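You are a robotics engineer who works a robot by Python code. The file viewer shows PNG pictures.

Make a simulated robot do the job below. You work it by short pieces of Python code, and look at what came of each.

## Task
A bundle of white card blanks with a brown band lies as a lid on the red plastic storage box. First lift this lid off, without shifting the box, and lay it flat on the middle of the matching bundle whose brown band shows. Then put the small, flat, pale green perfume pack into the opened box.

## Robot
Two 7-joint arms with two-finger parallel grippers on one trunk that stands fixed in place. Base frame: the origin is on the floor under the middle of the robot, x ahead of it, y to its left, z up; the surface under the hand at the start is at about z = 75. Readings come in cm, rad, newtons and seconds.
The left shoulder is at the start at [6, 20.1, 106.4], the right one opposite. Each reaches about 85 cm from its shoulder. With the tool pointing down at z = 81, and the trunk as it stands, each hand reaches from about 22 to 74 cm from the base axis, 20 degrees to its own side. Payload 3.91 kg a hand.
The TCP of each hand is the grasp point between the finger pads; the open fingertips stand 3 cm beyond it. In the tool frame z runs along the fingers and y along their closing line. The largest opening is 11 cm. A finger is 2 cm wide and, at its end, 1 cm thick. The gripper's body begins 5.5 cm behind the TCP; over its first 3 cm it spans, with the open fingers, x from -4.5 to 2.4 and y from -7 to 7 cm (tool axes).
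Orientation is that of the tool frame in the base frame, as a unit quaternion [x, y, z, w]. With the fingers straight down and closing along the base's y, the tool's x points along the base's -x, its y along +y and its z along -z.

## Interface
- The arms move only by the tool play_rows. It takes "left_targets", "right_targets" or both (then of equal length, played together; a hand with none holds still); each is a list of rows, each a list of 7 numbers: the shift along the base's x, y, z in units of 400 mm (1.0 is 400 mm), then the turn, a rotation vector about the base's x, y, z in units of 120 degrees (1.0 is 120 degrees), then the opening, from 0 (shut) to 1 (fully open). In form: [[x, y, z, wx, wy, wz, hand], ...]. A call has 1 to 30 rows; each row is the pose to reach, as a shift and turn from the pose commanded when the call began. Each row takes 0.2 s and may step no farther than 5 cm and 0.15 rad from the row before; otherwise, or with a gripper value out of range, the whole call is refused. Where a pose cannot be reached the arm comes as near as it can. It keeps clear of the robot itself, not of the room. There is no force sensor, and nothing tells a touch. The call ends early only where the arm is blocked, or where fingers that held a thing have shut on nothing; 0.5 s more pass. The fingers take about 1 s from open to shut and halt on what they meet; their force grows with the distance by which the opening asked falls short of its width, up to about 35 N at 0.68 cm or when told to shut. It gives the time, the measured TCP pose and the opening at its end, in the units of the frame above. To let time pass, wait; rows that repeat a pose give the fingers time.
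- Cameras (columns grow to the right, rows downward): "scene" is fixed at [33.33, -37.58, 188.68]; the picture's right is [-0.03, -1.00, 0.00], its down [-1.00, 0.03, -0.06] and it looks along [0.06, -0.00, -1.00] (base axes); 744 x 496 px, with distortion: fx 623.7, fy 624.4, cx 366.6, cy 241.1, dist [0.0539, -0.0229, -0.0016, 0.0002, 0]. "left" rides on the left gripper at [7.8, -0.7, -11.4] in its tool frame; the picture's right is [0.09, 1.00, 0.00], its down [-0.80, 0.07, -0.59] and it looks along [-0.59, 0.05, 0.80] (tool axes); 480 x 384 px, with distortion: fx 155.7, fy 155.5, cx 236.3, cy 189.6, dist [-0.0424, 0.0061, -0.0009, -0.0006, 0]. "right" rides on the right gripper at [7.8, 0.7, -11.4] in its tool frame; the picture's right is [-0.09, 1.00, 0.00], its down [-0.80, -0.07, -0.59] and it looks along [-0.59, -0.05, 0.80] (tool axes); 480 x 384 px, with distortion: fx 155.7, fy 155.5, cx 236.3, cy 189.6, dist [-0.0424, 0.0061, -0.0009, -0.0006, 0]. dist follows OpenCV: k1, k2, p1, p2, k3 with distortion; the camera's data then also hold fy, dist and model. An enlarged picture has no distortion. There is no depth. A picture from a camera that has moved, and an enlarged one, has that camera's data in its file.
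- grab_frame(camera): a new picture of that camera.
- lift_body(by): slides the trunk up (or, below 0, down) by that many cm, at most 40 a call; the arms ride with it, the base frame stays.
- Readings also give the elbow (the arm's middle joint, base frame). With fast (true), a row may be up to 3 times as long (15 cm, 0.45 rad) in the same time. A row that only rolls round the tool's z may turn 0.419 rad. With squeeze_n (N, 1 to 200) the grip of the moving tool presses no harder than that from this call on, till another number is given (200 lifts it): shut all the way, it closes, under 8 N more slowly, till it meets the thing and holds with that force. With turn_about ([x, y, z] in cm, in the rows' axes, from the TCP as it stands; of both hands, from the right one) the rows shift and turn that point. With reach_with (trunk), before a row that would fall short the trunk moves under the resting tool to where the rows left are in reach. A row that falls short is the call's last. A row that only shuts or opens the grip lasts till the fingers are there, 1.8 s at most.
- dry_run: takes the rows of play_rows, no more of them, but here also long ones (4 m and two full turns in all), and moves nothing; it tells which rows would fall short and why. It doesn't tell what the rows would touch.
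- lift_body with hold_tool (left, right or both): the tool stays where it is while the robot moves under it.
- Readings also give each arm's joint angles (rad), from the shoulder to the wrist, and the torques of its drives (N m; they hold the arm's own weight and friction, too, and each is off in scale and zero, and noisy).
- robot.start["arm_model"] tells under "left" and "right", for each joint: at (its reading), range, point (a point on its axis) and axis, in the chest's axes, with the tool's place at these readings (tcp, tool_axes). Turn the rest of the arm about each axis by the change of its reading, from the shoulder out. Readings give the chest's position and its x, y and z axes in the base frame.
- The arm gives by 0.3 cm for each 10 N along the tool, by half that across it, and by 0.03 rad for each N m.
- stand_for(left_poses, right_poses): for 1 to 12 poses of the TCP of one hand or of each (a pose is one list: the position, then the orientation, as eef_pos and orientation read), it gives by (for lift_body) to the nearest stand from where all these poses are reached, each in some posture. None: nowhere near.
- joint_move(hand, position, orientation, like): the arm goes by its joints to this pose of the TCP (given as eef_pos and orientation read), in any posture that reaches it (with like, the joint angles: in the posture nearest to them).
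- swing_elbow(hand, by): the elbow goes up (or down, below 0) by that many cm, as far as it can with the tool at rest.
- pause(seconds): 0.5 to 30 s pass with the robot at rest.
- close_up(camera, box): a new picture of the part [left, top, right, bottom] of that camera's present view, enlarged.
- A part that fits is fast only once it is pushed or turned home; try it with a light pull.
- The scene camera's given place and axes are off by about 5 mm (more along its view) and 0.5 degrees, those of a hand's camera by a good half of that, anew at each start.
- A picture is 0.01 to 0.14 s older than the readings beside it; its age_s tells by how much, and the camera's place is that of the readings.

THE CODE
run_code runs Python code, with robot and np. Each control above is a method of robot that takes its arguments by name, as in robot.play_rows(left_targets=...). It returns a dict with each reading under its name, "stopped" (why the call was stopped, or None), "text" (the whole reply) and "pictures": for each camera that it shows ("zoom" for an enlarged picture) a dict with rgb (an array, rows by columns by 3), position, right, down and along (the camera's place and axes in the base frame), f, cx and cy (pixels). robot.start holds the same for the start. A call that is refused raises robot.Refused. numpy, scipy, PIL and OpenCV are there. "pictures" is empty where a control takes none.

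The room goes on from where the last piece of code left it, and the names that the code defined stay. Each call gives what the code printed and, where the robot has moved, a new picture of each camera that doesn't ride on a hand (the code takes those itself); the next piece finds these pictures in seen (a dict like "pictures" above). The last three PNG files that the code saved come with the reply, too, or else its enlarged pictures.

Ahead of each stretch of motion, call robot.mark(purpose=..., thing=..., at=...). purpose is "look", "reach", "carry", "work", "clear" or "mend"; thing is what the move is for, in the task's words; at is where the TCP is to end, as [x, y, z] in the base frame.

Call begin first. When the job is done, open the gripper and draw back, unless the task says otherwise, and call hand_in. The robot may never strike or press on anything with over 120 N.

Request:
begin()

```text
The code runs in /workdir/runs/start0.
time_s: 0.0
left_eef_pos: [37.37, -5.62, 112.51]
left_orientation: [0.0, 1.0, 0.001, -0.001]
left_width: 11.02
left_joint angles: [-0.853, 0.531, -0.056, 1.464, -0.216, 1.407, 0.866]
left_joint torques: [-1.55, -10.37, 1.7, -7.04, 0.12, -0.11, 0.04]
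left_elbow: [17.09, 18.17, 138.28]
right_eef_pos: [37.91, -42.98, 112.03]
right_orientation: [0.0, 1.0, 0.001, 0.001]
right_width: 10.99
right_joint angles: [-0.091, 0.101, -0.51, 1.525, -0.276, 1.389, -0.382]
right_joint torques: [-2.61, -6.56, 1.31, -6.48, -0.01, 0.03, -0.02]
right_elbow: [9.36, -31.57, 138.19]
trunk travel left (down, up): [-50.8, 8.2]
chest position: [0.26, -0.02, 106.34]
chest axes: [[1.0, 0.0, -0.0014], [0.0, 1.0, 0.001], [0.0014, -0.001, 1.0]]
at 0 s; pictures: scene
```

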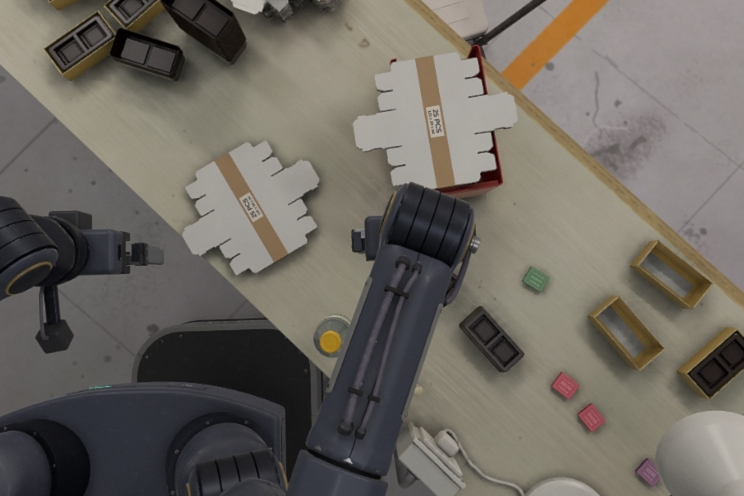

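```python
from PIL import Image
import cv2
print(robot.start.keys())
print(robot.start['arm_model'])
def save(p,name,s=1):
    im=Image.fromarray(np.asarray(p['rgb']).astype(np.uint8))
    if s!=1: im=im.resize((im.width*s,im.height*s),Image.BICUBIC)
    im.save(name)
S0=robot.grab_frame(camera='scene')['pictures']['scene']
print({k:v for k,v in S0.items() if k!='rgb'})
Z1=robot.close_up(camera='scene',box=[335,30,545,220])['pictures']['zoom']
print({k:v for k,v in Z1.items() if k!='rgb'},Z1['rgb'].shape)
L0=robot.grab_frame(camera='left')['pictures']['left']
R0=robot.grab_frame(camera='right')['pictures']['right']
print({k:v for k,v in R0.items() if k!='rgb'})
save(Z1,'z1.png');save(L0,'l0.png',2);save(R0,'r0.png',2)
```

```text
dict_keys(['stopped', 'text', 'time_s', 'left_eef_pos', 'left_orientation', 'left_width', 'left_joint angles', 'left_joint torques', 'left_elbow', 'right_eef_pos', 'right_orientation', 'right_width', 'right_joint angles', 'right_joint torques', 'right_elbow', 'trunk travel left (down, up)', 'chest position', 'chest axes', 'pictures', 'arm_model'])
{'left': {'at': [-0.85382, 0.52971, -0.05533, 1.46468, -0.2159, 1.40708, 0.86568], 'range': [[-2.25147, 2.25147], [-1.46608, 2.05949], [-2.56563, 2.56563], [0.03491, 2.6529], [-2.86234, 2.86234], [-2.00713, 2.00713], [-3.00197, 3.00197]], 'point': [[5.87, 14.72, -15.1], [5.85, 20.25, 0.01], [9.21, 19.63, 9.56], [17.03, 18.19, 31.84], [23.42, 10.69, 30.23], [36.99, -5.26, 26.82], [37.01, -5.26, 19.82]], 'axis': [[-0.0013, 0.3439, 0.939], [0.7541, 0.6171, -0.2249], [-0.3308, 0.061, -0.9417], [0.7216, 0.6594, -0.2108], [-0.6398, 0.7515, 0.161], [0.7615, 0.6481, 0.0008], [-0.0019, 0.0011, 1.0]], 'slides': [False, False, False, False, False, False, False], 'tcp': [37.03, -5.28, 6.32], 'tool_axes': [[-1.0,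 0.0, -0.0019], [0.0, 1.0, -0.0011], [0.0019, -0.0011, -1.0]]}, 'right': {'at': [-0.09041, 0.10088, -0.50894, 1.52507, -0.27489, 1.38998, -0.3824], 'range': [[-2.25147, 2.25147], [-1.46608, 2.05949], [-2.56563, 2.56563], [0.03491, 2.6529], [-2.86234, 2.86234], [-2.00713, 2.00713], [-3.00197, 3.00197]], 'point': [[5.87, -14.53, -15.07], [5.85, -20.03, 0.05], [6.86, -23.39, 9.56], [9.2, -31.24, 31.76], [18.31, -34.9, 29.99], [37.69, -42.69, 26.23], [37.7, -42.7, 19.23]], 'axis': [[0.0013, 0.3419, -0.9397], [-0.0908, 0.9359, 0.3404], [0.0989, -0.3316, 0.9382], [0.4035, 0.8752, 0.2668], [0.9132, -0.367, -0.1774], [0.3728, 0.9279, -0.0003], [0.0021, -0.0012, -1.0]], 'slides': [False, False, False, False, False, False, False], 'tcp': [37.73, -42.72, 5.73], 'tool_axes': [[-1.0, -0.0004, -0.0021], [-0.0004, 1.0, -0.0012], [0.0021, -0.0012, -1.0]]}}
{'position': array([ 33.33, -37.58, 188.68]), 'right': array([-0.0348, -0.9994,  0.    ]), 'down': array([-0.9974,  0.0347, -0.0629]), 'along': array([ 0.0628, -0.0022, -0.998 ]), 'f': 623.7, 'cx': 366.6, 'cy': 241.1, 'fy': 624.4, 'dist': array([ 0.0539, -0.0229, -0.0016,  0.0002,  0.    ]), 'model': 'radial', 'age_s': 0.03}
{'position': array([ 33.33, -37.58, 188.68]), 'right': array([-0.0348, -0.9994,  0.    ]), 'down': array([-0.9974,  0.0347, -0.0629]), 'along': array([ 0.0628, -0.0022, -0.998 ]), 'f': 1656.1, 'cx': 178.1, 'cy': 555.7, 'age_s': 0.03} (500, 744, 3)
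{'position': array([ 30.33, -42.27, 123.33]), 'right': array([8.680e-02, 9.963e-01, 8.000e-04]), 'down': array([ 0.8012, -0.0704,  0.5943]), 'along': array([ 0.5921, -0.0509, -0.8042]), 'f': 155.7, 'cx': 236.3, 'cy': 189.6, 'fy': 155.5, 'dist': array([-0.0424,  0.0061, -0.0009, -0.0006,  0.    ]), 'model': 'radial', 'age_s': 0.045}
at 0 s; pictures: z1.png, l0.png, r0.png
```

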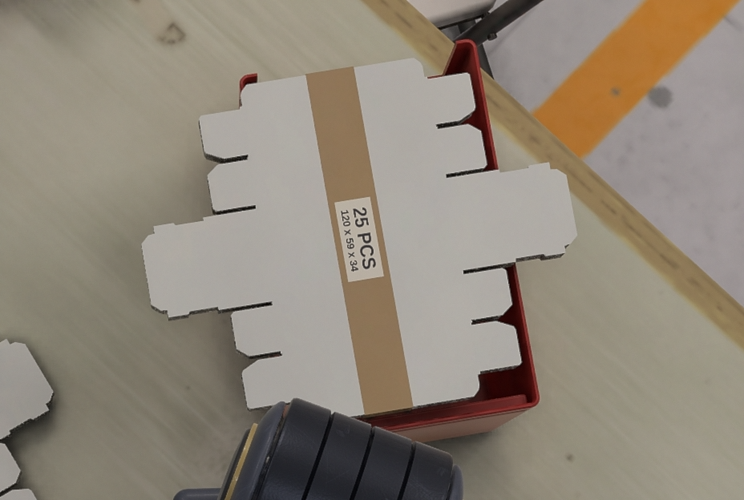

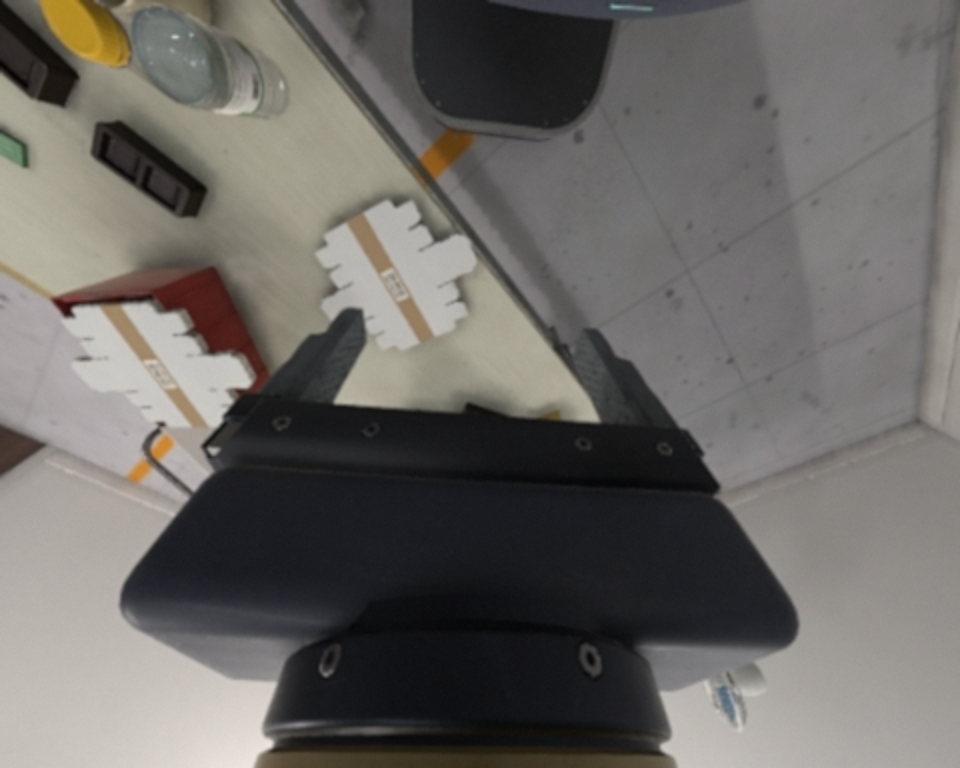

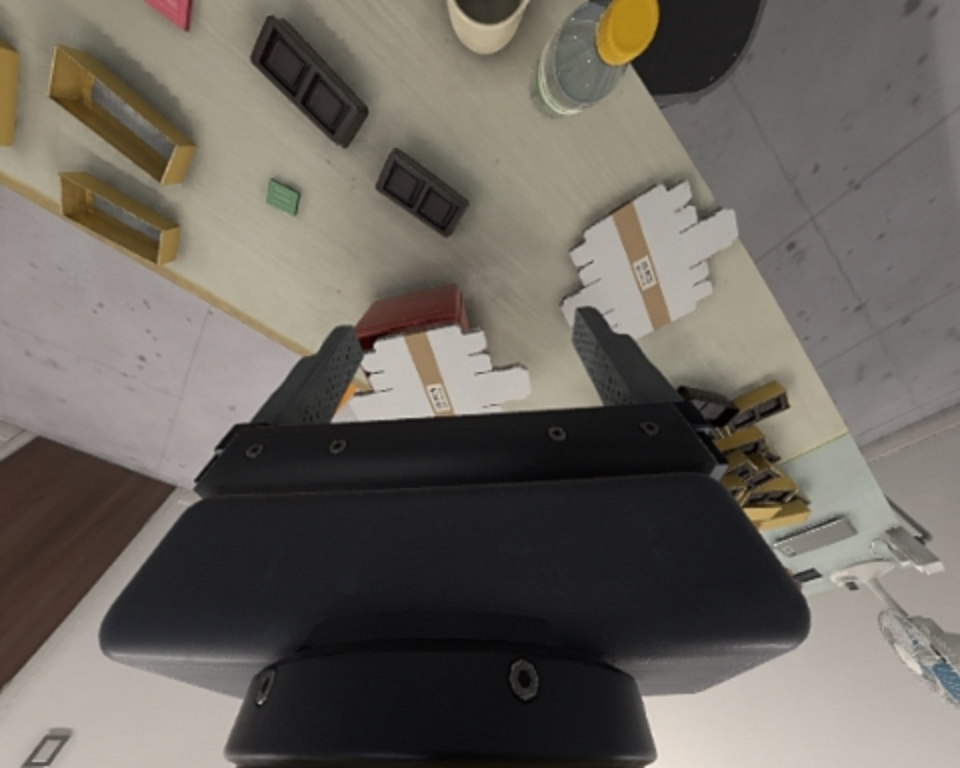

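```python
print({k:v for k,v in L0.items() if k!='rgb'})
Z2=robot.close_up(camera='scene',box=[160,125,370,290])['pictures']['zoom']
ZL=robot.close_up(camera='left',box=[15,115,150,225])['pictures']['zoom']
ZR=robot.close_up(camera='right',box=[165,130,280,222])['pictures']['zoom']
for z in (Z2,ZL,ZR): print({k:v for k,v in z.items() if k!='rgb'},z['rgb'].shape)
save(Z2,'z2.png',2);save(ZL,'zl.png',2);save(ZR,'zr.png',2)
```

```text
{'position': array([ 29.58,  -6.16, 123.78]), 'right': array([-8.710e-02,  9.962e-01,  2.000e-04]), 'down': array([0.8008, 0.0698, 0.5949]), 'along': array([ 0.5926,  0.0519, -0.8039]), 'f': 155.7, 'cx': 236.3, 'cy': 189.6, 'fy': 155.5, 'dist': array([-0.0424,  0.0061, -0.0009, -0.0006,  0.    ]), 'model': 'radial', 'age_s': 0.032}
{'position': array([ 33.33, -37.58, 188.68]), 'right': array([-0.0348, -0.9994,  0.    ]), 'down': array([-0.9974,  0.0347, -0.0629]), 'along': array([ 0.0628, -0.0022, -0.998 ]), 'f': 1897.0, 'cx': 679.4, 'cy': 351.7, 'age_s': 0.03} (500, 744, 3)
{'position': array([ 29.58,  -6.16, 123.78]), 'right': array([-8.710e-02,  9.962e-01,  2.000e-04]), 'down': array([0.8008, 0.0698, 0.5949]), 'along': array([ 0.5926,  0.0519, -0.8039]), 'f': 500.4, 'cx': 760.7, 'cy': 258.3, 'age_s': 0.032} (384, 480, 3)
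{'position': array([ 30.33, -42.27, 123.33]), 'right': array([8.680e-02, 9.963e-01, 8.000e-04]), 'down': array([ 0.8012, -0.0704,  0.5943]), 'along': array([ 0.5921, -0.0509, -0.8042]), 'f': 640.8, 'cx': 297.8, 'cy': 248.7, 'age_s': 0.045} (384, 480, 3)
at 0 s; pictures: z2.png, zl.png, zr.png
```

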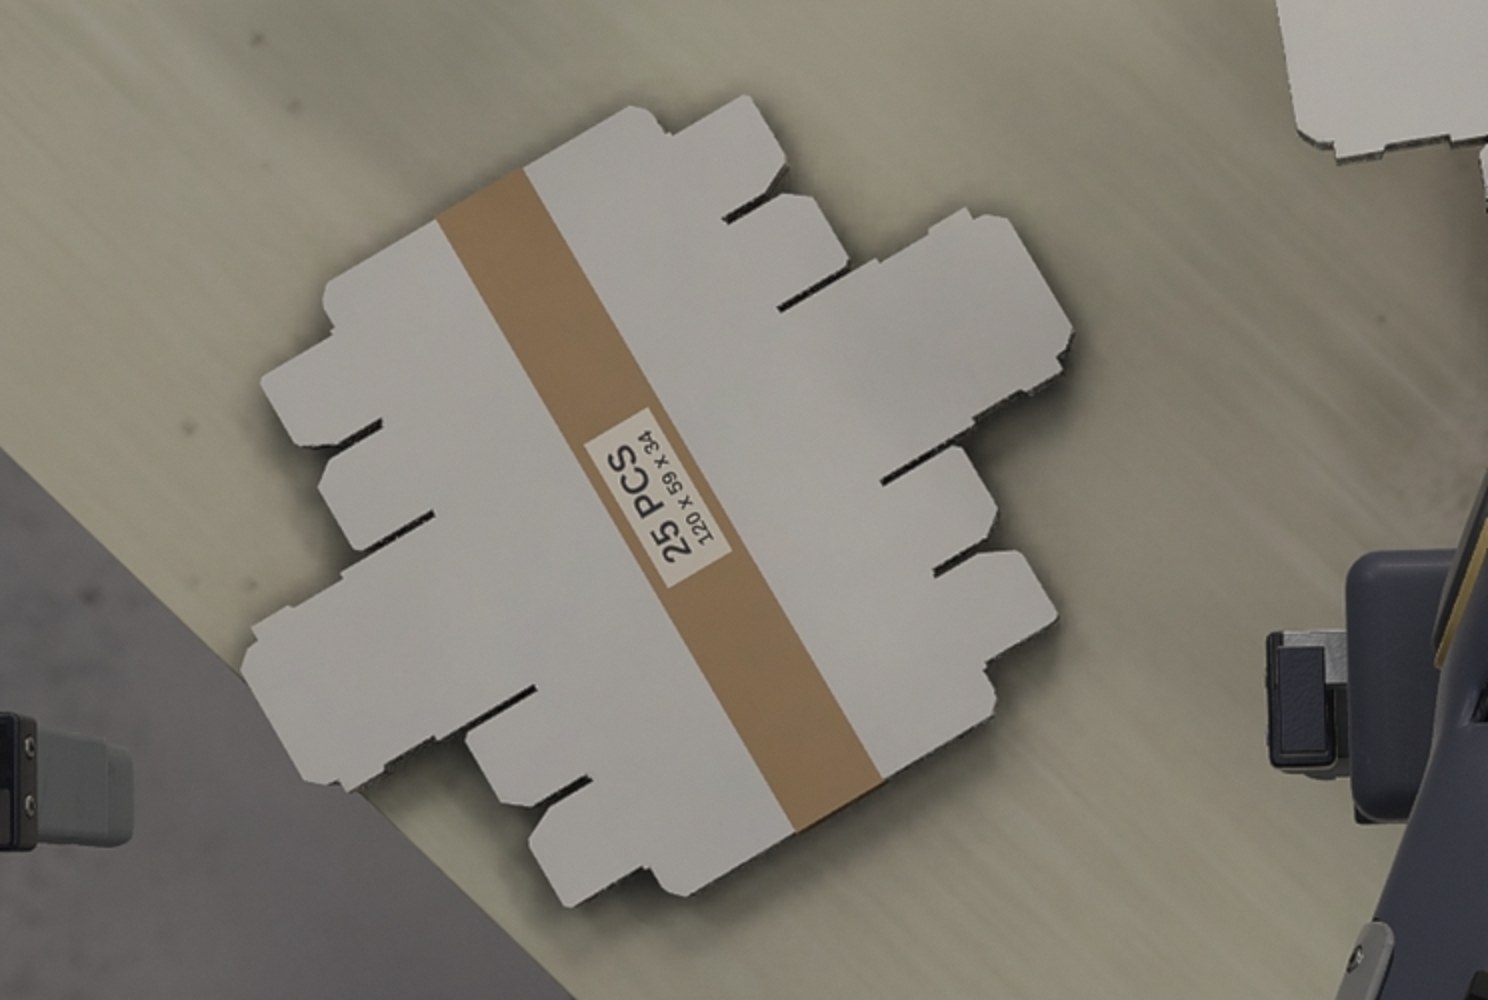

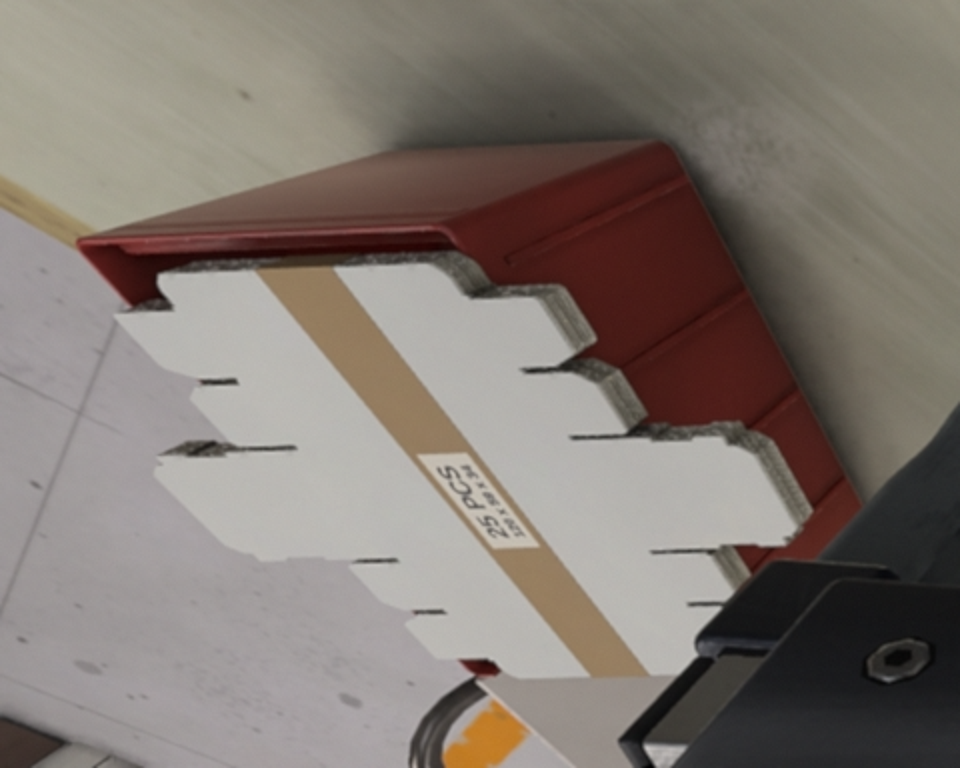

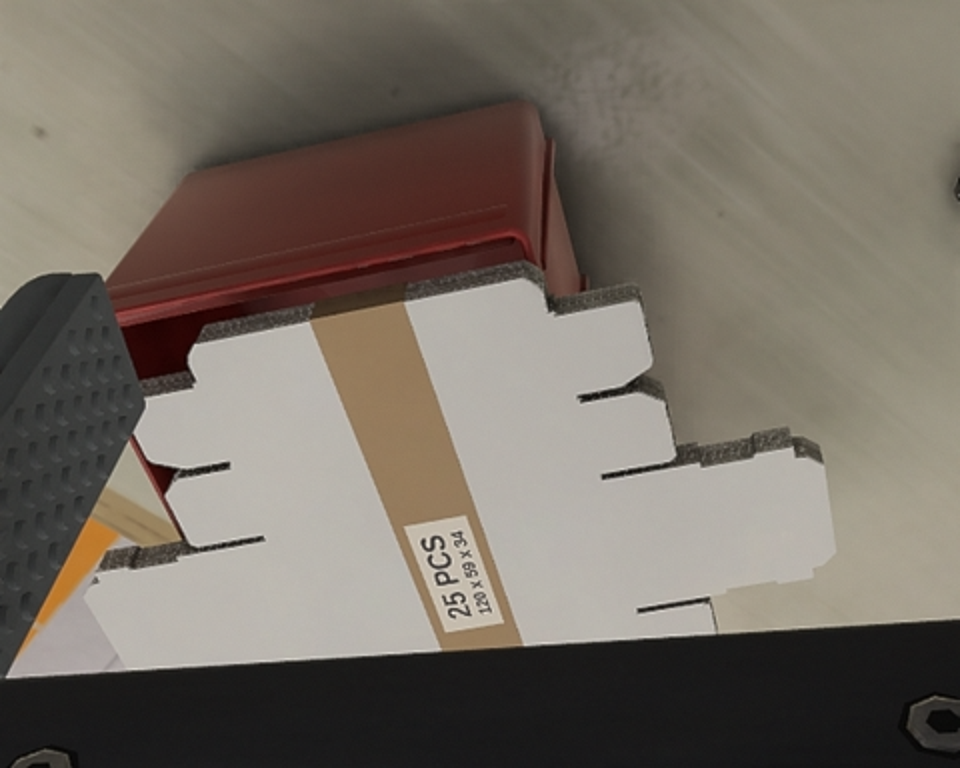

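```python
from scipy.spatial.transform import Rotation as Rot, Slerp
np.set_printoptions(precision=2,suppress=True)
def ray(p,u,v):
    if 'dist' in p and p['dist'] is not None:
        K=np.array([[p['f'],0,p['cx']],[0,p['fy'],p['cy']],[0,0,1.]])
        x,y=cv2.undistortPointsIter(np.array([[[u,v]]],float),K,np.array(p['dist'],float),None,None,(3,100,1e-9))[0,0]
    else:
        x=(u-p['cx'])/p['f'];y=(v-p['cy'])/p['f']
    d=x*np.array(p['right'])+y*np.array(p['down'])+np.array(p['along'])
    return np.array(p['position'],float),d/np.linalg.norm(d)
def onz(p,u,v,z):
    o,d=ray(p,u,v);return o+d*(z-o[2])/d[2]
def tri(*obs):
    A=np.zeros((3,3));b=np.zeros(3);rs=[ray(*o) for o in obs]
    for o,d in rs:
        M=np.eye(3)-np.outer(d,d);A+=M;b+=M@o
    X=np.linalg.solve(A,b)
    return X,np.array([np.linalg.norm(np.cross(X-o,d)) for o,d in rs])
def proj(p,X):
    X=np.atleast_2d(np.array(X,float))-p['position']
    c=np.stack([X@p['right'],X@p['down'],X@p['along']],1)
    x=c[:,0]/c[:,2];y=c[:,1]/c[:,2]
    if 'dist' in p:
        k1,k2,p1,p2,k3=p['dist'];r2=x*x+y*y;f=1+k1*r2+k2*r2*r2+k3*r2**3
        x,y=x*f+2*p1*x*y+p2*(r2+2*x*x),y*f+p1*(r2+2*y*y)+2*p2*x*y
    return np.stack([p['f']*x+p['cx'],p.get('fy',p['f'])*y+p['cy']],1)
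def h(p,u,v,s=2): return (p,(u+.5)/s-.5,(v+.5)/s-.5)
for n,a,b,c in [('slot near-left1',(281,353),(523,371),(580,400)),('slot near-left2',(271,303),(570,438),(602,477)),('slot far-left3',(255,208),(651,552),(638,611)),
  ('slot nr1',(472,321),(237,382),(230,465)),('slot nr2',(464,271),(296,448),(263,539))]:
    print(n,tri((Z1,*a),h(ZL,*b),h(ZR,*c)),tri(h(ZL,*b),h(ZR,*c)))
print('box near-left bottom',tri(h(ZL,668,143),h(ZR,530,102)))
print('box near-left top',tri(h(ZL,449,230),h(ZR,522,232)))
print('box near-right top',tri(h(ZL,78,242),(Z1,538,403)))
print('spot',tri(h(ZL,244,95),h(ZR,40,132),(Z1,570,457)))
ZL2=robot.close_up(camera='left',box=[145,90,255,182])['pictures']['zoom']
ZR2=robot.close_up(camera='right',box=[268,82,383,176])['pictures']['zoom']
Z3=robot.close_up(camera='scene',box=[475,238,599,321])['pictures']['zoom']
save(ZL2,'zl2.png',2);save(ZR2,'zr2.png',2);save(Z3,'z3.png',1)
```

```text
slot near-left1 (array([ 52.13, -44.56,  88.02]), array([0.23, 0.14, 0.22])) (array([ 52.41, -44.7 ,  87.78]), array([0.08, 0.08]))
slot near-left2 (array([ 55.21, -44.09,  88.1 ]), array([0.2 , 0.13, 0.21])) (array([ 55.5 , -44.24,  87.86]), array([0.07, 0.07]))
slot far-left3 (array([ 61.18, -43.28,  88.2 ]), array([0.24, 0.18, 0.23])) (array([ 61.58, -43.42,  87.91]), array([0.09, 0.09]))
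slot nr1 (array([ 53.69, -56.43,  87.99]), array([0.21, 0.16, 0.25])) (array([ 54.07, -56.8 ,  87.6 ]), array([0.08, 0.08]))
slot nr2 (array([ 56.83, -56.06,  88.03]), array([0.22, 0.18, 0.27])) (array([ 57.26, -56.44,  87.62]), array([0.11, 0.11]))
box near-left bottom (array([ 47.44, -46.31,  73.76]), array([0.04, 0.04]))
box near-left top (array([ 47.14, -46.02,  86.28]), array([0., 0.]))
box near-right top (array([ 48.67, -60.49,  86.37]), array([0.17, 0.17]))
spot (array([ 46.76, -65.51,  73.84]), array([0.22, 0.27, 0.28]))
at 0 s; pictures: zl2.png, zr2.png, z3.png
```

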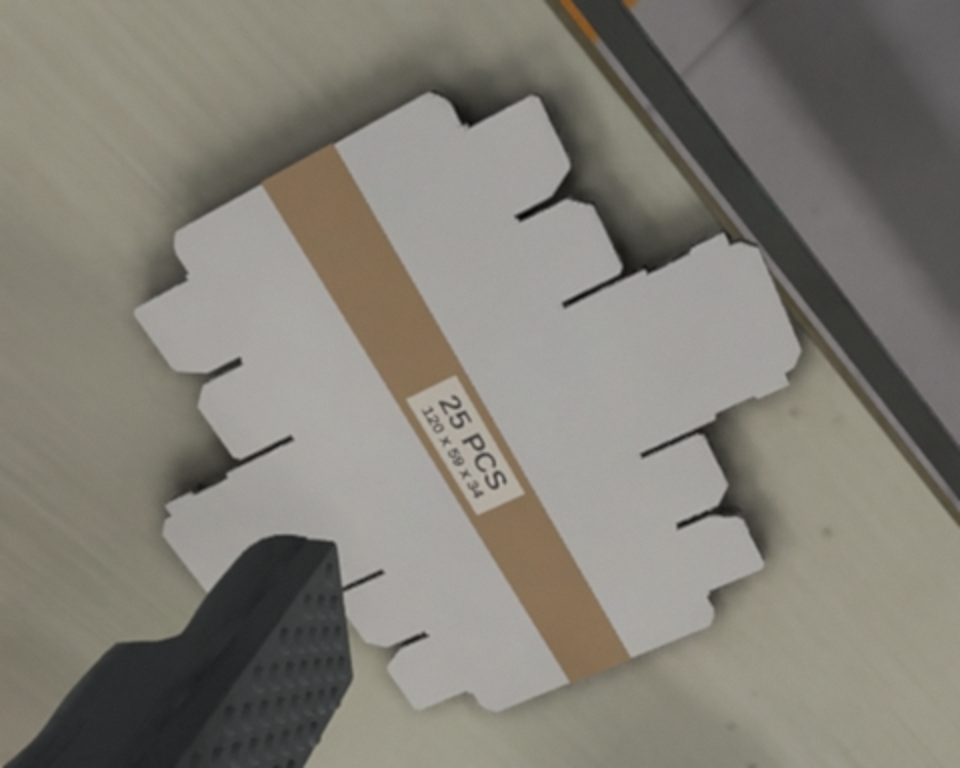

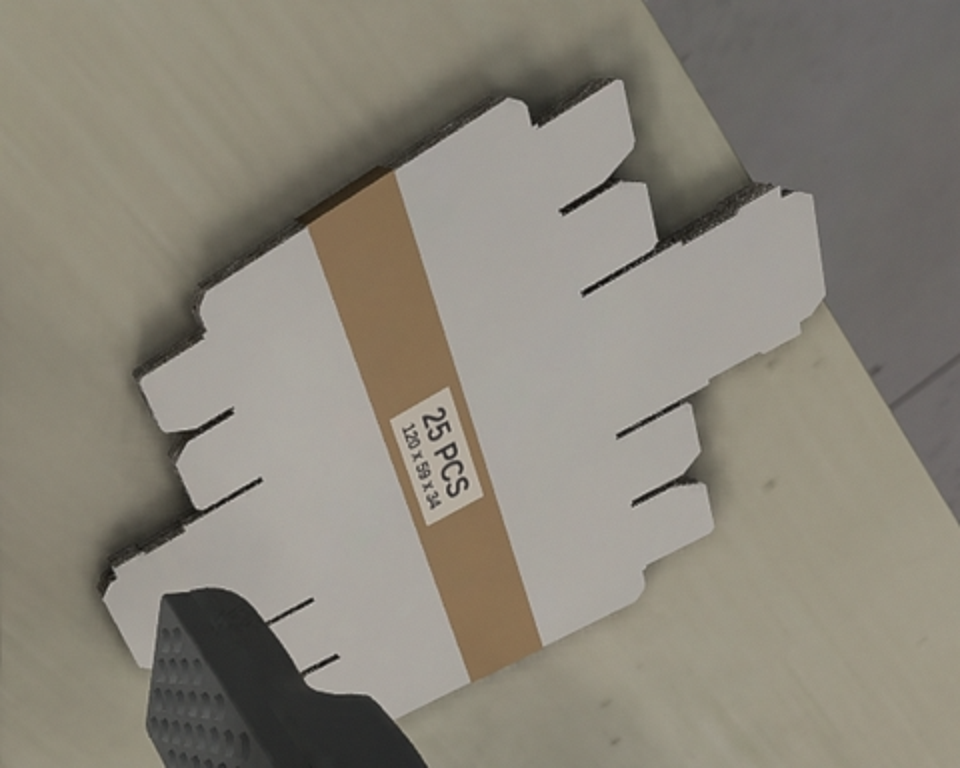

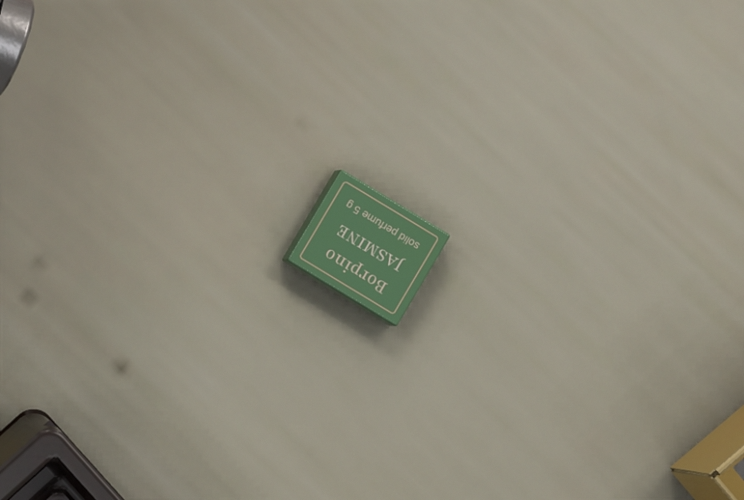

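```python
B={}
for n,a,b,c in [('nl1',(591,779),(518,217),(561,213)),('nl2',(536,688),(563,305),(582,294)),('fl2',(433,514),(642,456),(617,436)),('fl1',(382,423),(678,526),(633,504)),
 ('nr1',(934,573),(241,361),(233,410)),('nr2',(881,483),(293,438),(262,480)),('fr2',(779,310),(383,572),(313,600)),('fr1',(724,220),(427,635),(338,657)),('spot1',(189,429),(826,532),(769,485)),('spot2',(223,584),(795,412),(773,370))]:
    B[n]=(h(Z2,*a),h(ZL2,*b),h(ZR2,*c))
    print(n,tri(*B[n]),tri(*B[n][1:]))
ZR3=robot.close_up(camera='right',box=[100,65,185,133])['pictures']['zoom']
ZR4=robot.close_up(camera='right',box=[210,0,340,90])['pictures']['zoom']
ZL4=robot.close_up(camera='left',box=[0,0,150,110])['pictures']['zoom']
save(ZR3,'a.png',2);save(ZR4,'b.png',2);save(ZL4,'c.png',2)
```

```text
nl1 (array([ 39.19, -14.71,  75.45]), array([0.2 , 0.2 , 0.02])) (array([ 39.29, -14.64,  75.38]), array([0.09, 0.09]))
nl2 (array([ 41.95, -13.17,  75.54]), array([0.19, 0.21, 0.03])) (array([ 42.07, -13.11,  75.45]), array([0.11, 0.11]))
fl2 (array([ 47.29, -10.21,  75.6 ]), array([0.2 , 0.23, 0.04])) (array([ 47.44, -10.12,  75.46]), array([0.11, 0.11]))
fl1 (array([50.06, -8.72, 75.66]), array([0.2 , 0.2 , 0.02])) (array([50.22, -8.61, 75.5 ]), array([0.08, 0.08]))
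nr1 (array([ 45.03, -25.2 ,  75.44]), array([0.2 , 0.21, 0.04])) (array([ 45.17, -25.18,  75.31]), array([0.11, 0.11]))
nr2 (array([ 47.81, -23.67,  75.51]), array([0.22, 0.2 , 0.06])) (array([ 47.98, -23.65,  75.35]), array([0.08, 0.08]))
fr2 (array([ 53.12, -20.75,  75.63]), array([0.22, 0.21, 0.07])) (array([ 53.33, -20.71,  75.44]), array([0.07, 0.07]))
fr1 (array([ 55.9 , -19.17,  75.65]), array([0.21, 0.2 , 0.08])) (array([ 56.12, -19.12,  75.44]), array([0.06, 0.06]))
spot1 (array([50.23, -2.65, 74.57]), array([0.16, 0.21, 0.06])) (array([50.38, -2.54, 74.4 ]), array([0.11, 0.11]))
spot2 (array([45.52, -4.08, 74.55]), array([0.45, 0.22, 0.25])) (array([45.64, -4.28, 74.43]), array([0.02, 0.02]))
at 0 s; pictures: a.png, b.png, c.png
```

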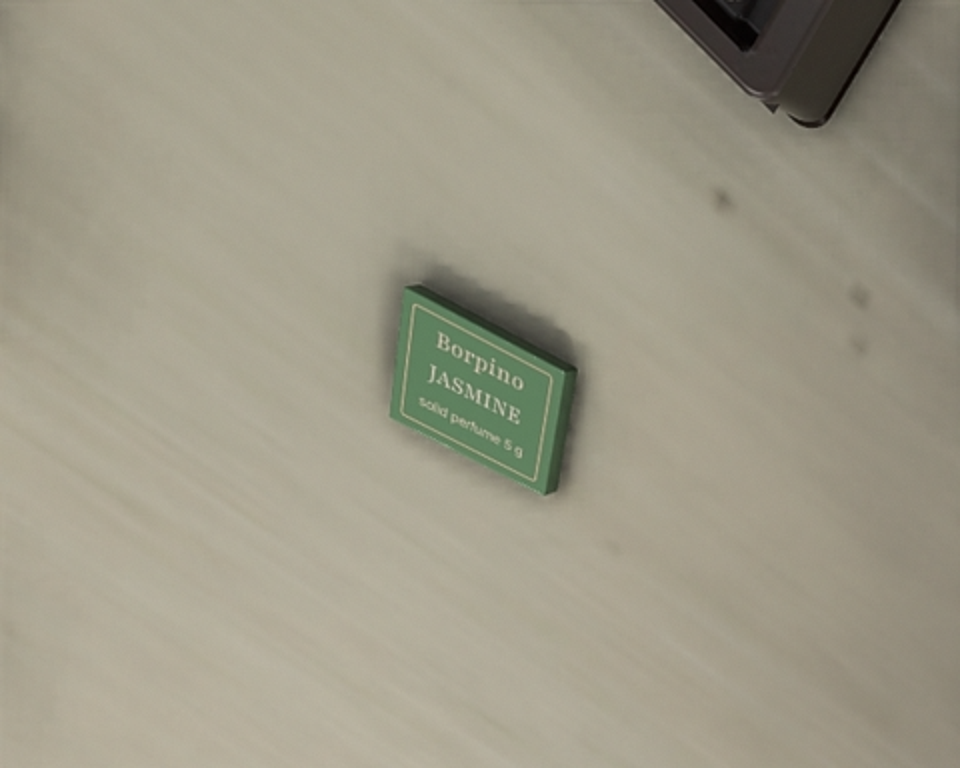

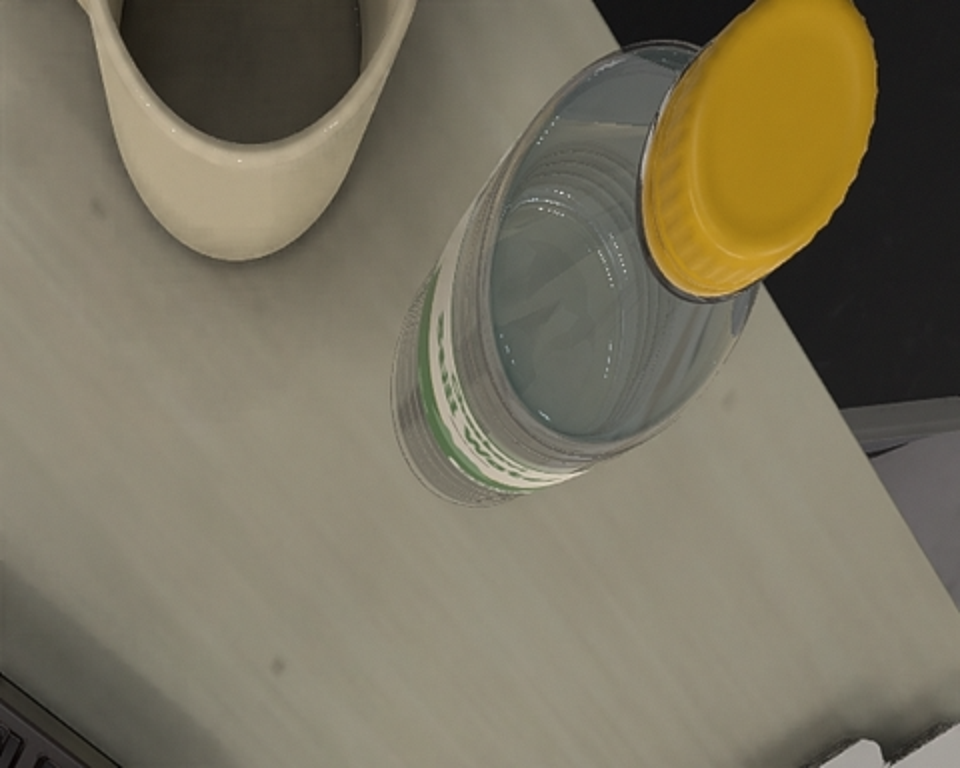

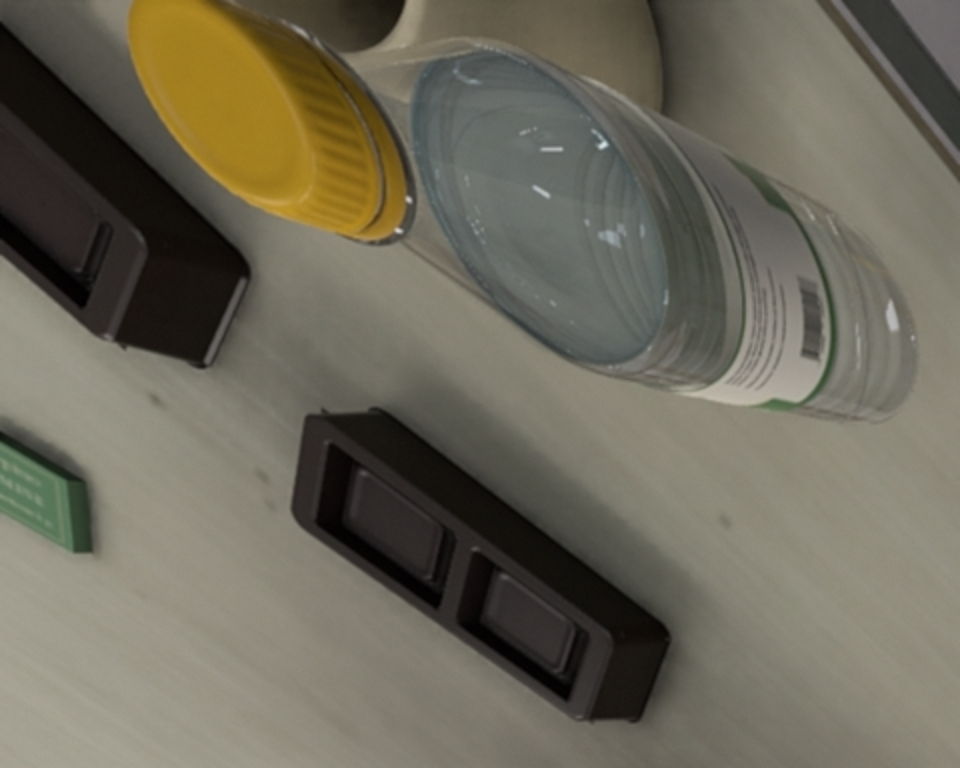

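```python
from scipy.optimize import least_squares
OBS={}
for n,a,b,c in [('L_nl1',(281,353),(523,371),(580,400)),('L_nl2',(271,303),(570,438),(602,477)),('L_fl2',(255,208),(651,552),(638,611)),
  ('L_nr1',(472,321),(237,382),(230,465)),('L_nr2',(464,271),(296,448),(263,539)),('T_spot0',(570,457),(244,95),(40,132))]:
    OBS[n]=[('s',(Z1,*a)),('l',h(ZL,*b)),('r',h(ZR,*c))]
OBS['L_fl1']=[('s',(Z1,247,157)),('l',h(ZL,688,604))]
OBS['L_fr2']=[('s',(Z1,447,176)),('l',h(ZL,397,561))]
OBS['L_fr1']=[('s',(Z1,438,126)),('l',h(ZL,445,612))]
for n,v in B.items(): OBS[('T_' if 'spot' in n else 'B_')+n]=list(zip('slr',v))
del OBS['T_spot2']
OBS['T_a']=[('s',(Z3,121,367)),('l',h(ZL4,155,400)),('r',h(ZR3,722,200))]
OBS['T_b']=[('s',(Z3,29,296)),('l',h(ZL4,262,475)),('r',h(ZR3,860,296))]
OBS['T_c']=[('l',h(ZL4,726,521)),('r',h(ZR4,278,665))]
OBS['P_fl']=[('s',(Z3,341,170)),('l',h(ZL4,74,551)),('r',h(ZR3,546,494))]
OBS['P_nl']=[('s',(Z3,288,259)),('l',h(ZL4,67,482)),('r',h(ZR3,567,373))]
OBS['P_nr']=[('s',(Z3,396,324)),('r',h(ZR3,405,288))]
OBS['P_fr']=[('s',(Z3,449,235)),('r',h(ZR3,390,416))]
OBS['cap']=[('s',(S0,330,341)),('l',h(ZL4,218,90)),('r',h(ZR4,785,120))]
OBS['box_nr_top']=[('l',h(ZL,78,242)),('s',(Z1,538,403))]
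OBS['box_nl_top']=[('l',h(ZL,449,230)),('r',h(ZR,522,232))]
def corr(p,c):
    q=dict(p);R=Rot.from_rotvec(c[3:]).as_matrix()
    q['position']=np.array(p['position'])+c[:3]
    for k in('right','down','along'): q[k]=R@np.array(p[k])
    return q
names=list(OBS)
X0=np.array([tri(*[o for _,o in OBS[n]])[0] for n in names])
def res(x):
    C=dict(zip('slr',x[:18].reshape(3,6)));zs=dict(zip('TLBP',x[18:22]));X=x[22:].reshape(-1,3);r=[]
    for k,(sp,sa) in zip('slr',[(.5,.5),(.25,.3),(.25,.3)]):
        r+=list(C[k][:3]/sp)+list(C[k][3:]/np.radians(sa))
    for n,P in zip(names,X):
        for k,(p,u,v) in OBS[n]:
            r+=list((proj(corr(p,C[k]),P)[0]-[u,v])/(0.7 if n[1]=='_' else 4))
        if n[1]=='_': r.append((P[2]-zs[n[0]])/0.03)
    return np.array(r)
sol=least_squares(res,np.r_[np.zeros(18),74.3,88,75.5,75.5,X0.ravel()])
x=sol.x;CC=dict(zip('slr',x[:18].reshape(3,6)))
for k in CC: print(k,CC[k][:3],np.degrees(CC[k][3:]))
print(x[18:22],sol.cost,len(sol.fun),np.sqrt(np.diag(np.linalg.inv(sol.jac.T@sol.jac)))[18:25])
PT=dict(zip(names,x[22:].reshape(-1,3)))
for n in PT: print(n,PT[n])
zT,zL,zB,zP=x[18:22]
Z1c=corr(Z1,CC['s']);S0c=corr(S0,CC['s'])
for n,uv in dict(tabL_far=(142,243),tabL_near=(152,307),tabL_far2=(154,227),tabL_near2=(169,317),tabR_far=(567,177),tabR_near=(577,237),band_far=(330,70),band_near=(387,411),flapnl=(247,408),flapfl=(199,117)).items(): print(n,onz(Z1c,*uv,zL))
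for n,uv in dict(fl=(240,76),fr=(474,40),nr=(539,404)).items(): print('box',n,onz(Z1c,*uv,zL-1.2))
```

```text
s [-0.06 -0.08  0.09] [-0.04 -0.13  0.1 ]
l [ 0.04 -0.04  0.2 ] [-0.33  0.31  0.06]
r [-0.02  0.07 -0.22] [-0.02 -0.11 -0.06]
[74.48 88.33 75.75 75.14] 12.322779971059353 195 [0.41 0.33 0.4  0.42 0.25 0.23 0.33]
L_nl1 [ 52.07 -44.63  88.33]
L_nl2 [ 55.16 -44.17  88.34]
L_fl2 [ 61.16 -43.38  88.34]
L_nr1 [ 53.63 -56.44  88.33]
L_nr2 [ 56.77 -56.08  88.33]
T_spot0 [ 46.67 -65.39  74.48]
L_fl1 [ 64.34 -43.    88.33]
L_fr2 [ 62.77 -55.29  88.33]
L_fr1 [ 65.92 -54.86  88.32]
B_nl1 [ 39.17 -14.97  75.74]
B_nl2 [ 41.94 -13.41  75.75]
B_fl2 [ 47.27 -10.43  75.74]
B_fl1 [50.05 -8.93 75.75]
B_nr1 [ 44.98 -25.39  75.75]
B_nr2 [ 47.77 -23.87  75.75]
B_fr2 [ 53.1  -20.94  75.75]
B_fr1 [ 55.88 -19.36  75.75]
T_spot1 [50.26 -2.8  74.49]
T_a [ 29.42 -60.98  74.48]
T_b [ 31.64 -58.29  74.48]
T_c [ 31.48 -39.06  74.48]
P_fl [ 35.13 -67.72  75.14]
P_nl [ 32.53 -66.    75.14]
P_nr [ 30.46 -69.16  75.15]
P_fr [ 33.06 -70.89  75.15]
cap [ 24.46 -32.01  96.31]
box_nr_top [ 48.68 -60.57  86.87]
box_nl_top [ 46.82 -45.9   86.94]
tabL_far [ 59.17 -36.35  88.33]
tabL_near [ 55.17 -36.84  88.33]
tabL_far2 [ 60.15 -37.12  88.33]
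tabL_near2 [ 54.51 -37.86  88.33]
tabR_far [ 62.44 -62.7   88.33]
tabR_near [ 58.66 -63.13  88.33]
band_far [ 69.66 -48.34  88.33]
band_near [ 48.26 -50.99  88.33]
flapnl [ 48.73 -42.45  88.33]
flapfl [ 66.96 -40.13  88.33]
box fl [ 69.9  -42.82  87.13]
box fr [ 71.72 -57.58  87.13]
box nr [ 48.57 -60.57  87.13]
at 0 s; pictures: none, as the robot has not moved
```

```python
def fitframe(pref):
    P={k[2:]:v for k,v in PT.items() if k.startswith(pref)}
    c=np.mean(list(P.values()),0)
    u=sum(P[a+'l'+b]-P[a+'r'+b] for a in 'nf' for b in '12');u[2]=0;u/=np.linalg.norm(u)
    return c,u
cL,uL=fitframe('L_');cB,uB=fitframe('B_')
print(cL,np.degrees(np.arctan2(uL[1],uL[0])),cB,np.degrees(np.arctan2(uB[1],uB[0])))
def ortho(p,o,e1,e2,r1,r2,s=40,grid=True):
    a=np.arange(r1[0],r1[1],1/s);b=np.arange(r2[0],r2[1],1/s)
    A,Bb=np.meshgrid(a,b);X=o+A.reshape(-1,1)*e1+Bb.reshape(-1,1)*e2
    uv=proj(p,X).reshape(len(b),len(a),2).astype(np.float32)
    im=cv2.remap(np.asarray(p['rgb']).astype(np.uint8),uv[...,0],uv[...,1],cv2.INTER_CUBIC)
    if grid:
        g=im.copy()
        for i in range(int(np.ceil(r1[0])),int(r1[1])+1):
            cv2.line(g,(int((i-r1[0])*s),0),(int((i-r1[0])*s),len(b)),(0,255,255),1)
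        for i in range(int(np.ceil(r2[0])),int(r2[1])+1):
            cv2.line(g,(0,int((i-r2[0])*s)),(len(a),int((i-r2[0])*s)),(0,255,255),1)
        im=cv2.addWeighted(im,.75,g,.25,0)
        for i in range(int(np.ceil(r1[0])),int(r1[1])+1): cv2.putText(im,str(i),(int((i-r1[0])*s)+1,12),0,.4,(255,255,0))
        for i in range(int(np.ceil(r2[0])),int(r2[1])+1): cv2.putText(im,str(i),(1,int((i-r2[0])*s)-1),0,.4,(255,255,0))
    return im
Z=np.array([0,0,1.])
Image.fromarray(ortho(corr(Z2,CC['s']),cB,-uB,np.cross(Z,uB),(-15,15),(-12,12))).save('a.png')
F=robot.close_up(camera='right',box=[270,140,370,220])['pictures']['zoom']
st=robot.start
pR=np.array(st['right_eef_pos']);RR=Rot.from_quat(st['right_orientation']).as_matrix()
Image.fromarray(ortho(F,pR+5.5*RR[:,1],RR[:,0],RR[:,2],(-4,4),(-5,5),80)).save('b.png')
save(robot.close_up(camera='scene',box=[20,195,180,360])['pictures']['zoom'],'c.png',2)
for uv in[(0,66),(182,240),(310,360)]: print(onz(S0c,*uv,zT))
```

```text
[ 58.98 -49.73  88.33] 97.61803399121851 [ 47.52 -17.16  75.75] 119.12741772469397
[75.02 28.2  74.48]
[42.03 -4.25 74.48]
[ 19.52 -27.02  74.48]
at 0 s; pictures: a.png, b.png, c.png
```

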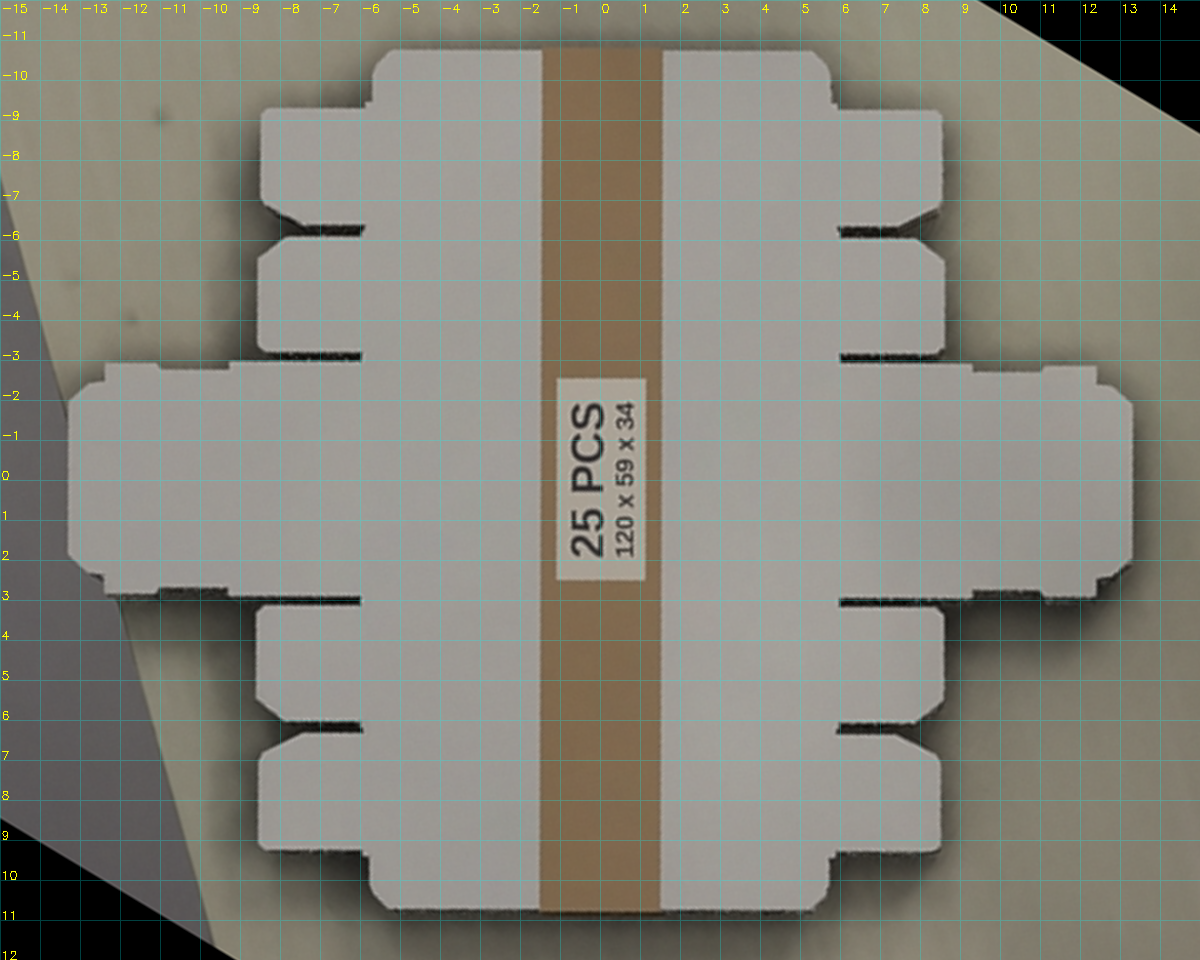

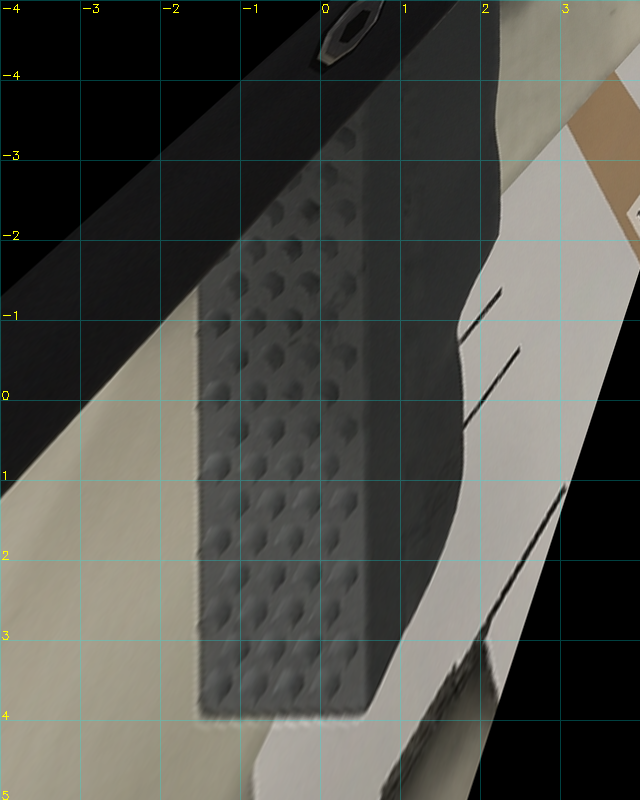

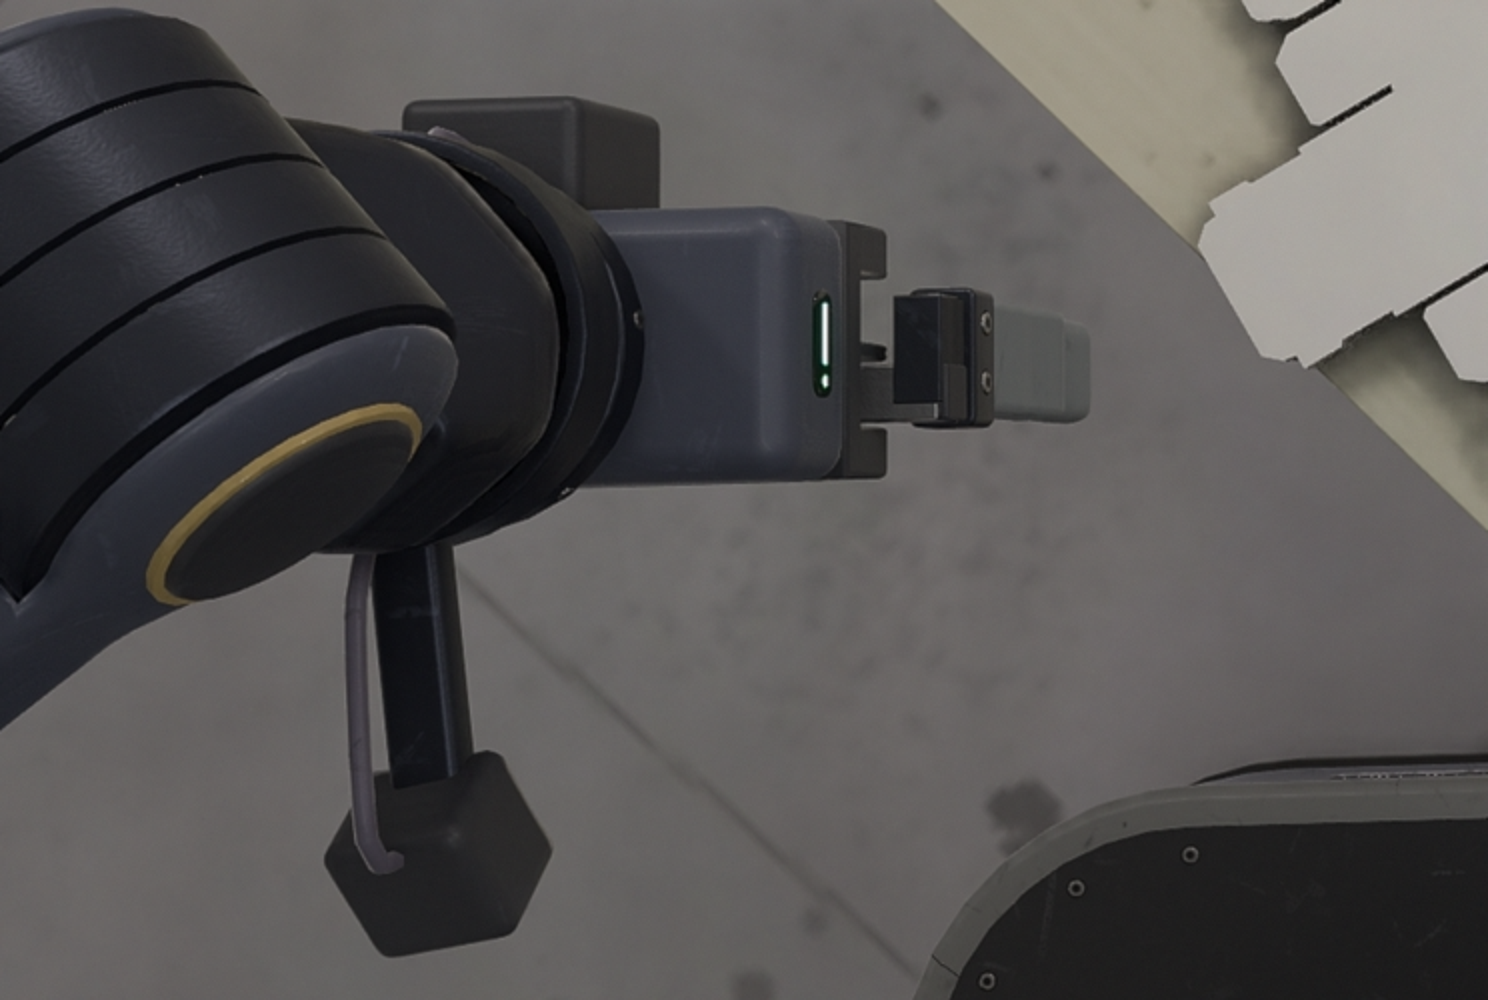

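```python
AM=robot.start['arm_model']
def fk(side,q,chest=np.array([.26,-.02,106.34])):
    m=AM[side];R=np.eye(3);t=np.zeros(3);pts=[]
    for p,a,q0,qi in zip(m['point'],m['axis'],m['at'],q):
        p=np.array(p);a=np.array(a)/np.linalg.norm(a);pts.append(R@p+t)
        Ri=Rot.from_rotvec(a*(qi-q0)).as_matrix()
        t=R@(p-Ri@p)+t;R=R@Ri
    C=np.array(st['chest axes']).T
    return C@(R@np.array(m['tcp'])+t)+chest,C@R@np.array(m['tool_axes']).T,np.array(pts)@C.T+chest
for s in('left','right'):
    p,R,pts=fk(s,st[s+'_joint angles']);print(p,pts[1],np.linalg.norm(pts[3]-pts[1]),np.linalg.norm(pts[5]-pts[3]),np.linalg.norm(p-pts[5]))
def toolR(xh,tilt):
    # xh: horizontal direction of tool x; tilt (deg): fingers lean from straight down toward xh
    a=np.radians(tilt);z=-Z*np.cos(a)+xh*np.sin(a);x=xh*np.cos(a)+Z*np.sin(a)
    return Rot.from_matrix(np.stack([x,np.cross(z,x),z],1))
shL=fk('left',st['left_joint angles'])[2][1];shR=fk('right',st['right_joint angles'])[2][1]
for tilt in(40,50,60,70,80,90):
    R=toolR(-uL,tilt);tip=cL+uL*10.2-Z*0.6;p=tip-3*R.apply(Z);w=p-20.5*R.apply(Z)
    print('L',tilt,p,np.linalg.norm(w-shL),robot.stand_for(left_poses=[list(p)+list(R.as_quat())])['text'])
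for sg,tilt in((1,0),(-1,0),(-1,15),(1,-15)):
    R=toolR(sg*uL,tilt);tip=cL-uL*11.2-Z*1.1;p=tip-3*R.apply(Z);w=p-20.5*R.apply(Z)
    print('R',sg,tilt,p,np.linalg.norm(w-shR),robot.stand_for(right_poses=[list(p)+list(R.as_quat())])['text'])
```

```text
[ 37.35  -5.29 112.56] [  6.11  20.23 106.36] 33.79923390600881 31.20107718719823 20.50007912032647
[ 38.   -42.79 111.97] [  6.11 -20.05 106.36] 33.79961433633395 31.198817710039705 20.500091315948637
L 40 [ 57.37 -37.71  90.03] 66.83033904562477 by: None
L 50 [ 57.32 -37.35  89.66] 64.73774772108297 by: None
L 60 [ 57.28 -37.05  89.23] 63.286099080563595 by: None
L 70 [ 57.25 -36.83  88.76] 62.56519889912636 by: -10.0
L 80 [ 57.23 -36.7   88.25] 62.62231215587927 by: -10.0
L 90 [ 57.23 -36.65  87.73] 63.453626304127994 by: -20.0
R 1 0 [ 60.46 -60.84  90.23] 68.09326134570742 by: None
R -1 0 [ 60.46 -60.84  90.23] 68.09326134570742 by: None
R -1 15 [ 60.36 -60.07  90.13] 63.93688429798608 by: None
R 1 -15 [ 60.36 -60.07  90.13] 63.93688429798608 by: None
at 0 s; pictures: scene
```

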